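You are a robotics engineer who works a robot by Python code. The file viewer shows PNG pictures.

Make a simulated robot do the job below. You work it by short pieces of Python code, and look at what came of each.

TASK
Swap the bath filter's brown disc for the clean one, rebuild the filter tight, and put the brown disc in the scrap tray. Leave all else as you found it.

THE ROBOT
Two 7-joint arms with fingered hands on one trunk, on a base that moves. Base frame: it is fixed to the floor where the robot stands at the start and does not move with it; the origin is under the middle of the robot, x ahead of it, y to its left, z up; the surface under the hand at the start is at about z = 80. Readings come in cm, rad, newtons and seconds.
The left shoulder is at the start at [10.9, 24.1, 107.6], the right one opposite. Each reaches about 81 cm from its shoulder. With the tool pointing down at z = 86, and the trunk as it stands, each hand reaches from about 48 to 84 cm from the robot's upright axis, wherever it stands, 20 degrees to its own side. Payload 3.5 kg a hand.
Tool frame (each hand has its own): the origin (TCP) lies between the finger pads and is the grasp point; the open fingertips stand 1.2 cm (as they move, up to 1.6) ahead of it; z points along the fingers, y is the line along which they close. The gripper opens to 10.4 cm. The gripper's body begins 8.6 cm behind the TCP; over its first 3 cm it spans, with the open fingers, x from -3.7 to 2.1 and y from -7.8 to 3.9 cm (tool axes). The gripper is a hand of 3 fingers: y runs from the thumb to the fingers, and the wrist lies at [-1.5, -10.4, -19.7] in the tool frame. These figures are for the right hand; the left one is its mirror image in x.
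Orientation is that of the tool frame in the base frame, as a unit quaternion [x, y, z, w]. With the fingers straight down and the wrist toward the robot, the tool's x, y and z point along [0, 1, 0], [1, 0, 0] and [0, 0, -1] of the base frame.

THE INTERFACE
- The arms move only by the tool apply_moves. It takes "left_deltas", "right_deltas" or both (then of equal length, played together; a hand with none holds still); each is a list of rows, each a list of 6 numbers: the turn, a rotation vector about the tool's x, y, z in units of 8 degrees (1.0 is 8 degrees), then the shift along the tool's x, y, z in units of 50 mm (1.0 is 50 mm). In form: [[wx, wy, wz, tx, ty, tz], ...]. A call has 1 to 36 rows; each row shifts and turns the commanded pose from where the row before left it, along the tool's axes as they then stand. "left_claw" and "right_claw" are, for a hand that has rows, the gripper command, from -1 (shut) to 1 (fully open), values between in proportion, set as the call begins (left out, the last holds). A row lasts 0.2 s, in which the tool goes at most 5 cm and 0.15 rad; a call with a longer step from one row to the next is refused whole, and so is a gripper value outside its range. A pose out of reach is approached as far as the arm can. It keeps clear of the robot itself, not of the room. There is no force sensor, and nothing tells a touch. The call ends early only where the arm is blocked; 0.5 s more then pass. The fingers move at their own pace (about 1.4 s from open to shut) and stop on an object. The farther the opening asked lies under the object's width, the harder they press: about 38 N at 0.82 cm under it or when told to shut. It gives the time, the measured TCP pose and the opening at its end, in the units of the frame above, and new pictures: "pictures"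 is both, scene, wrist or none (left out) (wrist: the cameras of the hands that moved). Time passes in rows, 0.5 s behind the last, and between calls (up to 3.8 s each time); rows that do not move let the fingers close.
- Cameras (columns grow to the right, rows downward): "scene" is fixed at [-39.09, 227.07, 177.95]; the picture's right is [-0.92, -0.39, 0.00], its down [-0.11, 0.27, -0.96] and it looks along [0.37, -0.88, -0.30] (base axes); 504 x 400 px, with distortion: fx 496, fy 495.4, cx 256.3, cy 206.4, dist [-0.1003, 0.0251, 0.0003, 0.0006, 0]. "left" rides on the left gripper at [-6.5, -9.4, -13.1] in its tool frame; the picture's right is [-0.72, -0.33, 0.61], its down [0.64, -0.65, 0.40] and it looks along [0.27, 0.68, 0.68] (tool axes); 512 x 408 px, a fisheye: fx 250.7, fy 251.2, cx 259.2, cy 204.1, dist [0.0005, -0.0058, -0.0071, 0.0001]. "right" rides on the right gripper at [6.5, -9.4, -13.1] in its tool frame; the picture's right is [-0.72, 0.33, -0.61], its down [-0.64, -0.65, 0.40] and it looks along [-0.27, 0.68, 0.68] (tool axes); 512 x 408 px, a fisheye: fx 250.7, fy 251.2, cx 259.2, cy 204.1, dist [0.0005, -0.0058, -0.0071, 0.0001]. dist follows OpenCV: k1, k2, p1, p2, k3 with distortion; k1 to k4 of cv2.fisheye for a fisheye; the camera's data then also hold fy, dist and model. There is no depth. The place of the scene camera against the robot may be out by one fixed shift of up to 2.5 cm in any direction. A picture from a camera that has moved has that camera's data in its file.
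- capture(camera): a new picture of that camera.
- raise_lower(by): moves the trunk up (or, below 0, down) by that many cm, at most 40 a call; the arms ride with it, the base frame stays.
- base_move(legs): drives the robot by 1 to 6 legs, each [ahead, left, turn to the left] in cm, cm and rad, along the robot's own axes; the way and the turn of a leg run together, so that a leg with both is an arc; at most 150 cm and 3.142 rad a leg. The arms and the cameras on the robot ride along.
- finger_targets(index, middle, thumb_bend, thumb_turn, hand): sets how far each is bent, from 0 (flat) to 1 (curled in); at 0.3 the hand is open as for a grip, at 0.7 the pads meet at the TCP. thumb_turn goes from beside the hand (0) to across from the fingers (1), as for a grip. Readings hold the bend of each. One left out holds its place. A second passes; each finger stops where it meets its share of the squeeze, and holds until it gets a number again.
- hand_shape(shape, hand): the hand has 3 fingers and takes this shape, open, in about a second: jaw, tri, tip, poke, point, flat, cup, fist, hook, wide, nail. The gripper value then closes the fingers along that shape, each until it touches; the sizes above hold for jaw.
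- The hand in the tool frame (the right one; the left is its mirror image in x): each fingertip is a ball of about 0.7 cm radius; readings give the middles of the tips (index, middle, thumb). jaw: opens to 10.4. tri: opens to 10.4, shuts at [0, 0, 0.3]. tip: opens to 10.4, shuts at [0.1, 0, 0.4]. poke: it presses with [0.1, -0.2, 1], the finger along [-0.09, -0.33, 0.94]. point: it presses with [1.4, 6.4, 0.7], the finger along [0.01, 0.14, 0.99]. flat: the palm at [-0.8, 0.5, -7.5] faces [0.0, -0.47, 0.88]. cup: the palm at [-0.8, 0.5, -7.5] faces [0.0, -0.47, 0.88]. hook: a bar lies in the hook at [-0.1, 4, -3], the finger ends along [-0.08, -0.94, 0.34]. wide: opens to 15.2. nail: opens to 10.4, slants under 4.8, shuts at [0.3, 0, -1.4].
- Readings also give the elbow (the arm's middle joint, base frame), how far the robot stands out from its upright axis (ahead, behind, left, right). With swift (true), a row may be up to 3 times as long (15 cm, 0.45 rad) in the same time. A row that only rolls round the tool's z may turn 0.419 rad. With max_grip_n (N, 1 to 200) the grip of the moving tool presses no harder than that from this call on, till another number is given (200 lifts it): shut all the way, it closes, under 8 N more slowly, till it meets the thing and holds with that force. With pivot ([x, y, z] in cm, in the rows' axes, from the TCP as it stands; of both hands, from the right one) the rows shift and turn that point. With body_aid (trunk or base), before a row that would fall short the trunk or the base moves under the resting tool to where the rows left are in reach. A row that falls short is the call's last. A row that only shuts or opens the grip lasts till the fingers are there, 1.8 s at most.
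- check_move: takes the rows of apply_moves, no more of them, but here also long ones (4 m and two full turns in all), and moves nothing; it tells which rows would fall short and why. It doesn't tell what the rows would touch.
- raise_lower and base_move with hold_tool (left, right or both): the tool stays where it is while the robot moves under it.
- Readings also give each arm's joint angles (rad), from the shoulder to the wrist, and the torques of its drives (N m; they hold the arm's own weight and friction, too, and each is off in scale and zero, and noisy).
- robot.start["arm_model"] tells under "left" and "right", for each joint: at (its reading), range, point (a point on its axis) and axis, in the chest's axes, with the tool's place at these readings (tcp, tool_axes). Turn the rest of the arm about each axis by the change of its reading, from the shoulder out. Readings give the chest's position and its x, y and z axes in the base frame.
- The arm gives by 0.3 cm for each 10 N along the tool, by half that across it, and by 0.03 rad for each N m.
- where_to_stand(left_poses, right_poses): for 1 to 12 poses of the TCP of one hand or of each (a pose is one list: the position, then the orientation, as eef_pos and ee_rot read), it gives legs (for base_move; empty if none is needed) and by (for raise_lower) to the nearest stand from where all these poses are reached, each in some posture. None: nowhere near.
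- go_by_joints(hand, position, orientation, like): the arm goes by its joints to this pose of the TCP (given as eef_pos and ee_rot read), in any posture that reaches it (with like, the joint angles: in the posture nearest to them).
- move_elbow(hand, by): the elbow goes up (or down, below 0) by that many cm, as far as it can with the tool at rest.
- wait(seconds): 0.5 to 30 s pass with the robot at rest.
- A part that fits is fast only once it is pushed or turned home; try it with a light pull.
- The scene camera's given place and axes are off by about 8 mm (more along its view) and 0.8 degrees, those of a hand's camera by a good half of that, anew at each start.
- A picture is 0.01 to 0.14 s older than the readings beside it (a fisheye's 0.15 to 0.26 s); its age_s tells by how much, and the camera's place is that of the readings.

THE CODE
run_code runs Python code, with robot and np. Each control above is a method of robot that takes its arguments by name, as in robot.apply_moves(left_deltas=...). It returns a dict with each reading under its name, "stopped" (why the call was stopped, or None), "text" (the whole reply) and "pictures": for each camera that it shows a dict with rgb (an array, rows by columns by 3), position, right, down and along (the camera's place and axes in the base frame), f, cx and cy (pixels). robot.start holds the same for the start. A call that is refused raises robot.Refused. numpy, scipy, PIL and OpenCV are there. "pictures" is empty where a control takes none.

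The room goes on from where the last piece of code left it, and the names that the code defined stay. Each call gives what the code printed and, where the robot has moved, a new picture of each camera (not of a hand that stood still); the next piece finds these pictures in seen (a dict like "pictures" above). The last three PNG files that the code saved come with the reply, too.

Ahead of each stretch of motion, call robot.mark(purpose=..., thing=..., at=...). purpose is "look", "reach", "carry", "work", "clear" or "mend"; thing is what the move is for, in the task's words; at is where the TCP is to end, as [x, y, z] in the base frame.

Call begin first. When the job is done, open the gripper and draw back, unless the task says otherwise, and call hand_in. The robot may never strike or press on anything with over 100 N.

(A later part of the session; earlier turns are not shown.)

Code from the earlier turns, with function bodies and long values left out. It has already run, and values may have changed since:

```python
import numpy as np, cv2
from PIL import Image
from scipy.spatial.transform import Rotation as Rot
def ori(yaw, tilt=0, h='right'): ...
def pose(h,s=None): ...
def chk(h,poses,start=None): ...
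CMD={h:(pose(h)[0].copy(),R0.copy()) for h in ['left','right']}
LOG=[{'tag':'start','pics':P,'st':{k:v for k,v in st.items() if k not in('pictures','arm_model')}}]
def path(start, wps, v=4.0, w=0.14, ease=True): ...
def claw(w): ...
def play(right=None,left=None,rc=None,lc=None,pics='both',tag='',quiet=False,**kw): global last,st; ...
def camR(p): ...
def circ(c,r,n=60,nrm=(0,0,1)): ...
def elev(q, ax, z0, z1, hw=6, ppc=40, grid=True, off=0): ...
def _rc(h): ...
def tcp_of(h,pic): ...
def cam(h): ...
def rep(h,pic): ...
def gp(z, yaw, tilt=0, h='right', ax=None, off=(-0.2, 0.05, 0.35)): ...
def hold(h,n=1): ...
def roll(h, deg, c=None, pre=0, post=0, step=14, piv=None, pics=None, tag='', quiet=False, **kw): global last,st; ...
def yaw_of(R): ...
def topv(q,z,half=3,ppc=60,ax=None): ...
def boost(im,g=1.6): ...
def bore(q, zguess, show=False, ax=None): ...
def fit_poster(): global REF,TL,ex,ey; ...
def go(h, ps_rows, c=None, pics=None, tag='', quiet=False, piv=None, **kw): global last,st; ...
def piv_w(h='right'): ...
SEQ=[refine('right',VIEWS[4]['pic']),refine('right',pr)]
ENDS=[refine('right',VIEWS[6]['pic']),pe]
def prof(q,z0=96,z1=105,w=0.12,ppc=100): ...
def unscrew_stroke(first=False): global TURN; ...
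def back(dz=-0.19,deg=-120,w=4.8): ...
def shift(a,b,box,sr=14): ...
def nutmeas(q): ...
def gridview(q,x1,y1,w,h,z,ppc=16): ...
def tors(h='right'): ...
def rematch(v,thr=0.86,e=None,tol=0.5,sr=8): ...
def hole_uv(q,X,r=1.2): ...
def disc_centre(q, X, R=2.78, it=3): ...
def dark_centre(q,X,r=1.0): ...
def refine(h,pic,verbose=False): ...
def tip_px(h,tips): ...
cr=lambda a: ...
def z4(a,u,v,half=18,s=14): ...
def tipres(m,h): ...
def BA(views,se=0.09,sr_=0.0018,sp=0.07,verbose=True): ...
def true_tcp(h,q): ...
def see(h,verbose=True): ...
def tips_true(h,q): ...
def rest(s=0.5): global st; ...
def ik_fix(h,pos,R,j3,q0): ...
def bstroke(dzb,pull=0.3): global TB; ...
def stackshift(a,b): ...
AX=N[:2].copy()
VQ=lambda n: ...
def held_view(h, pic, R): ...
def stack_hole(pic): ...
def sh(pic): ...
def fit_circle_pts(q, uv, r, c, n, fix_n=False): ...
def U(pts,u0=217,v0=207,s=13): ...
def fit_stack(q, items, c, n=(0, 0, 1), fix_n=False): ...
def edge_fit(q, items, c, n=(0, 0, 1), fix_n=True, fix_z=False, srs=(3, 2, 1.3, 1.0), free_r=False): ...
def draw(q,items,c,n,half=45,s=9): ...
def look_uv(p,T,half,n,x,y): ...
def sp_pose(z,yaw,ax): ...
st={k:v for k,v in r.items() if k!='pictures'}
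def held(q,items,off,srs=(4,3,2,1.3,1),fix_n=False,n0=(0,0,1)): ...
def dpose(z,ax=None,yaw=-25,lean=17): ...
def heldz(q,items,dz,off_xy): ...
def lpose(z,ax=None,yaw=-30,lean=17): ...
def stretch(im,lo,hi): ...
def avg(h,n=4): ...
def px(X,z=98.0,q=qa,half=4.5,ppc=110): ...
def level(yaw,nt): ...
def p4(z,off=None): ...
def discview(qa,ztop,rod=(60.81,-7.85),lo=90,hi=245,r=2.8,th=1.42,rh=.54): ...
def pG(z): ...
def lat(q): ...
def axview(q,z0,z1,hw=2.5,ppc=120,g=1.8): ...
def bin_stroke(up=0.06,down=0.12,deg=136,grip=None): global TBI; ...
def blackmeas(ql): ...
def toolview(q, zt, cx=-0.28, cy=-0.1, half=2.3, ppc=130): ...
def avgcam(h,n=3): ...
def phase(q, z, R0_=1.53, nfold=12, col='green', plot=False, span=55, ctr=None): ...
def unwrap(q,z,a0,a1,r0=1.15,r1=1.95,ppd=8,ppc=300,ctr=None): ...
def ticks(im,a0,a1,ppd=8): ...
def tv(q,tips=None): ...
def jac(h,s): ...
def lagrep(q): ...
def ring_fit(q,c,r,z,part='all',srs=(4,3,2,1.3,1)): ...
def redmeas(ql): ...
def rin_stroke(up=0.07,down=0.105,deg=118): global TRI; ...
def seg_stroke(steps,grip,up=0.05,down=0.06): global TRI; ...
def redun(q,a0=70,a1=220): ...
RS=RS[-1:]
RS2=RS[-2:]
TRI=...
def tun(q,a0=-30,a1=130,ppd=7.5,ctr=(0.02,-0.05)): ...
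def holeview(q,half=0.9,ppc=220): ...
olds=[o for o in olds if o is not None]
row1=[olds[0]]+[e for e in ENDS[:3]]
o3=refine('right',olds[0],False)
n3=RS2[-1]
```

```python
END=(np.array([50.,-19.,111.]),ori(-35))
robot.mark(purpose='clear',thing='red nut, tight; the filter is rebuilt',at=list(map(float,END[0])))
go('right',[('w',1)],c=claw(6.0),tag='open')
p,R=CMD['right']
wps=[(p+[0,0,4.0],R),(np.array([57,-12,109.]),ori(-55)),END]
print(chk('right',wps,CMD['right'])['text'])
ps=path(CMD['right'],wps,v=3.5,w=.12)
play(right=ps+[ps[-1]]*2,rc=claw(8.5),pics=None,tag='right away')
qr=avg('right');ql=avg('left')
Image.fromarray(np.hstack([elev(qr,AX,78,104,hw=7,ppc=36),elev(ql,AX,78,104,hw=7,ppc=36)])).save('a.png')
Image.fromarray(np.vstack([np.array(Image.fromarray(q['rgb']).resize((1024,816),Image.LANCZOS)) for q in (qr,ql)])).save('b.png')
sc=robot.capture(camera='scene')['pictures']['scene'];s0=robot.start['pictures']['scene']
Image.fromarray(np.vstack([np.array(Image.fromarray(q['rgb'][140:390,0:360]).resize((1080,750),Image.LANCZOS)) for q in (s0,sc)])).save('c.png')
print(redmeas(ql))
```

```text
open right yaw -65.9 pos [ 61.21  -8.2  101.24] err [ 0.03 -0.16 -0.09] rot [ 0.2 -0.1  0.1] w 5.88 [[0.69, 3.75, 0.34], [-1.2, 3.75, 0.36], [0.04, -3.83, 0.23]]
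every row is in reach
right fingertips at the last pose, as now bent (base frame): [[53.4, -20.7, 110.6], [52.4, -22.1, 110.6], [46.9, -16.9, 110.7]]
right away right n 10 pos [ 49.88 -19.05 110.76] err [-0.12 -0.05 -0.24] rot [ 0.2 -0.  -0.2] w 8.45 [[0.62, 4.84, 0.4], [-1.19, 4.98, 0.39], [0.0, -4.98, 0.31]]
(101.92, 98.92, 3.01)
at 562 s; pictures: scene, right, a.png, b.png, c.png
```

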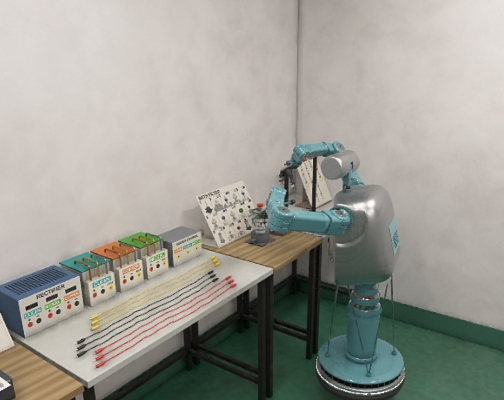

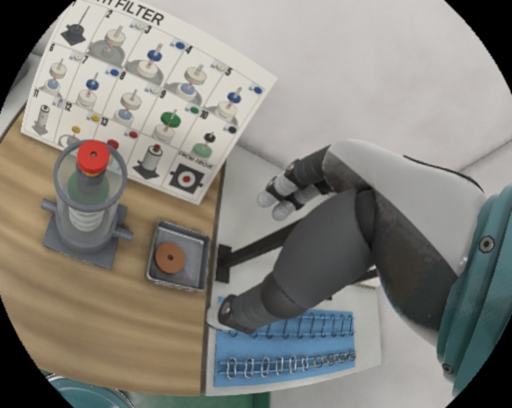

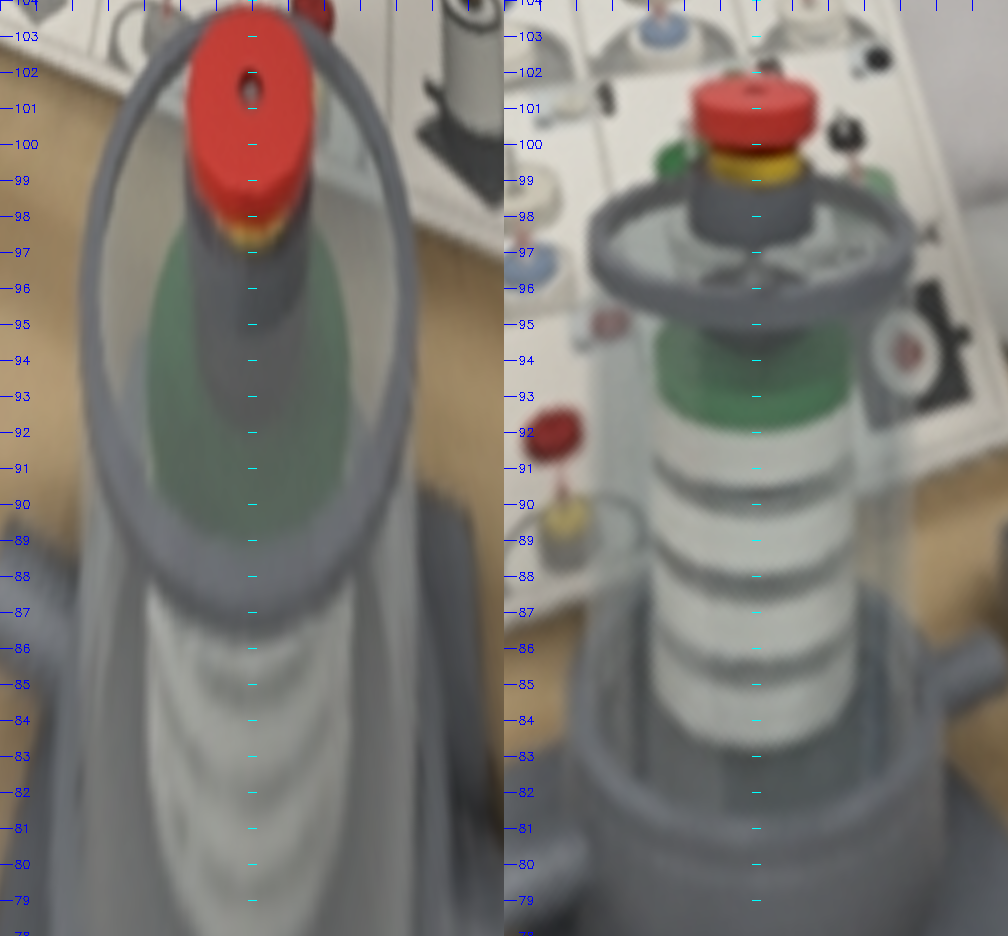

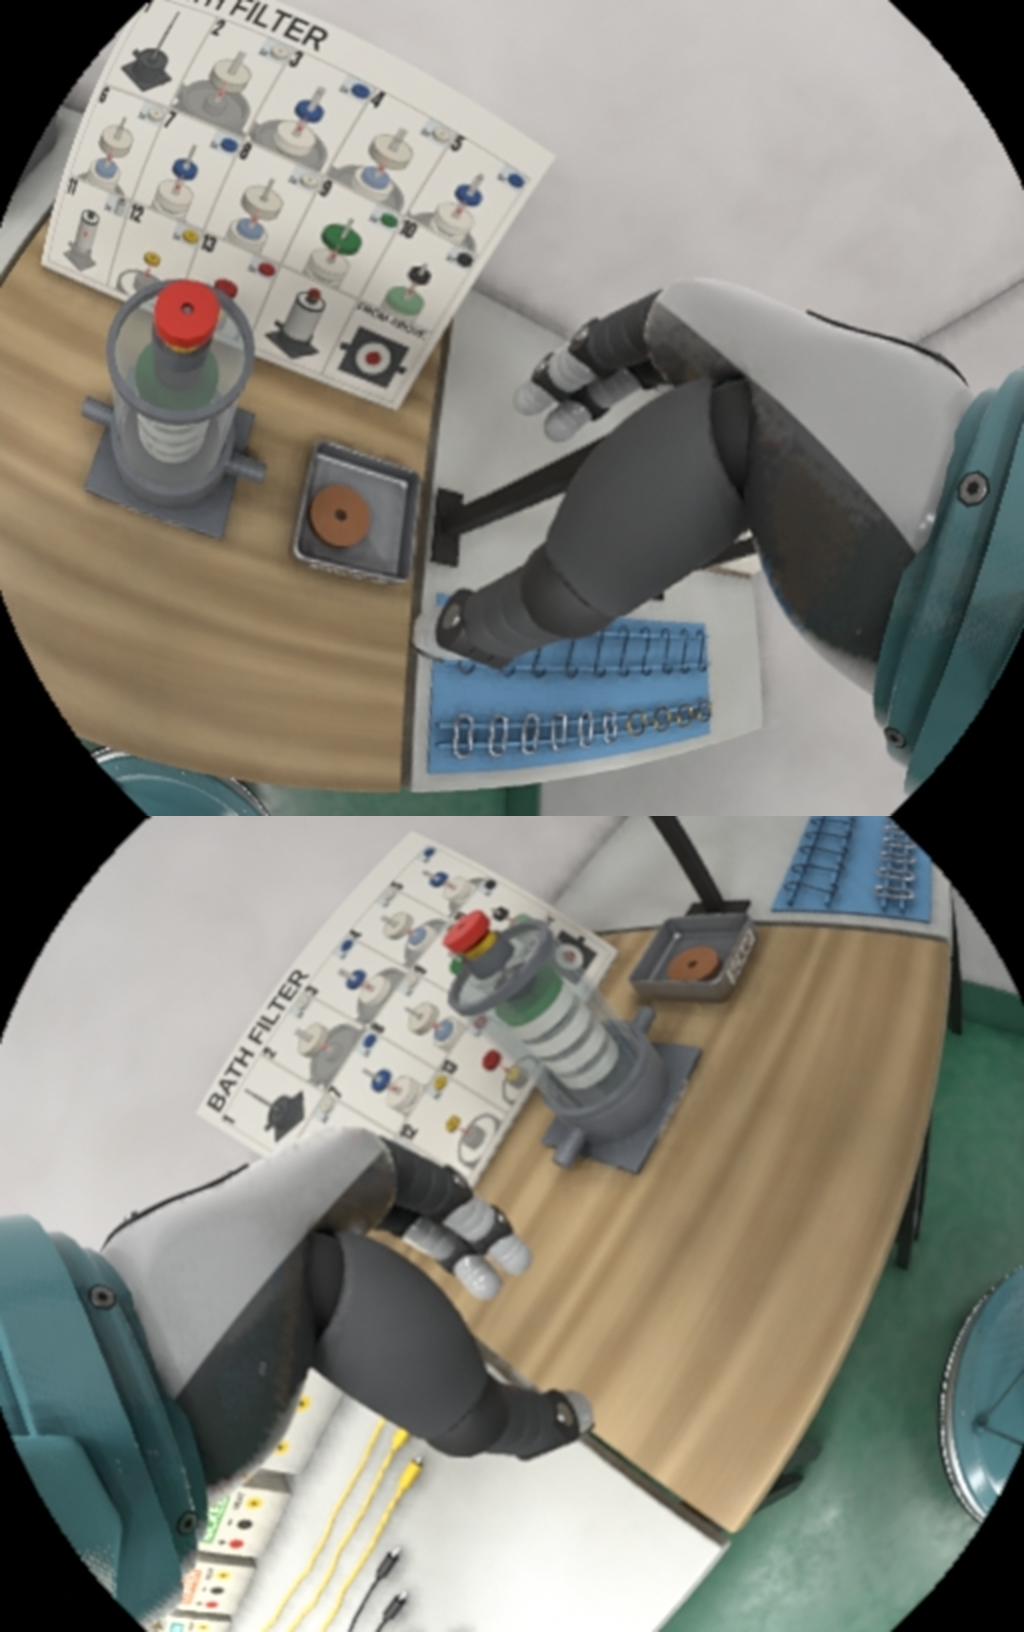

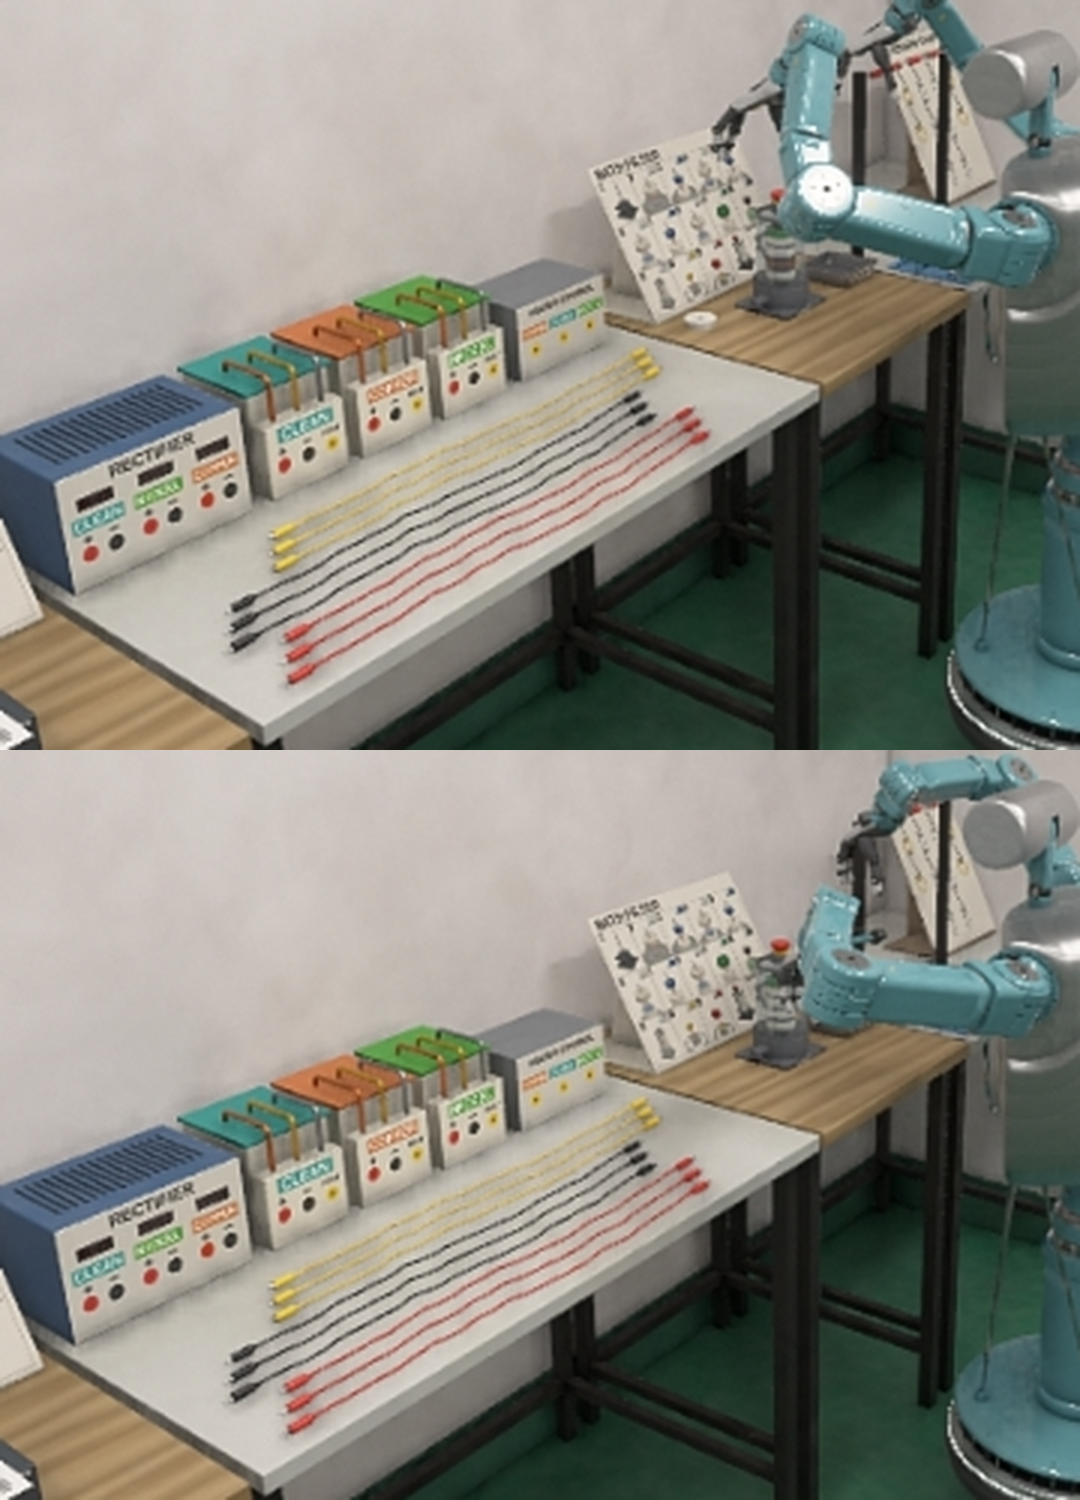

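```python
qr=avg('right',6)
Image.fromarray(np.hstack([topv(q,101.47,half=2.6,ppc=100) for q in (o3,RS2[-1],qr)])).save('a.png')
q_old=refine('right',LOG[1]['pics']['right'],False)
q_st=refine('right',robot.start['pictures']['right'],False)
Image.fromarray(np.hstack([topv(q,82.5,half=9,ppc=30,ax=(56.5,-24)) for q in (q_st,q_old,qr)])).save('b.png')
print(st['left_eef_pos'],st['left_width'],st['right_eef_pos'],st['right_width'])
```

```text
[47.03, 14.5, 97.4] 5.38 [49.88, -19.05, 110.76] 8.45
at 562 s; pictures: a.png, b.png
```

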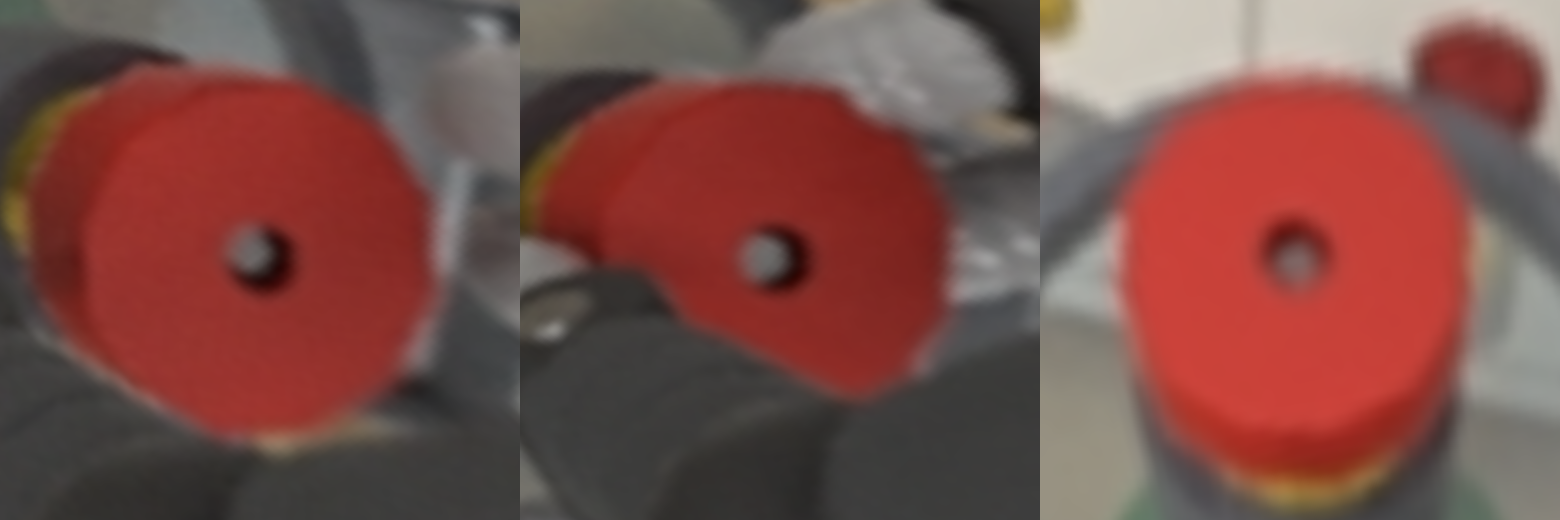

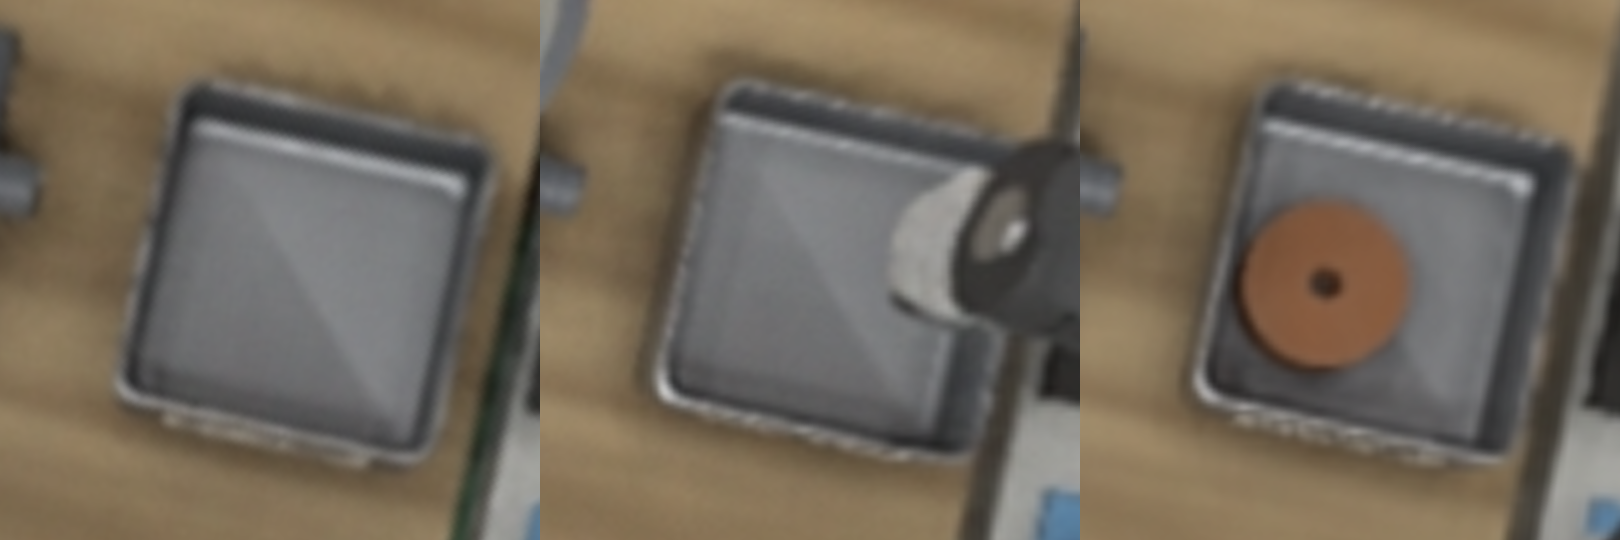

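Request:
hand_in()

```text
Handed in.
```

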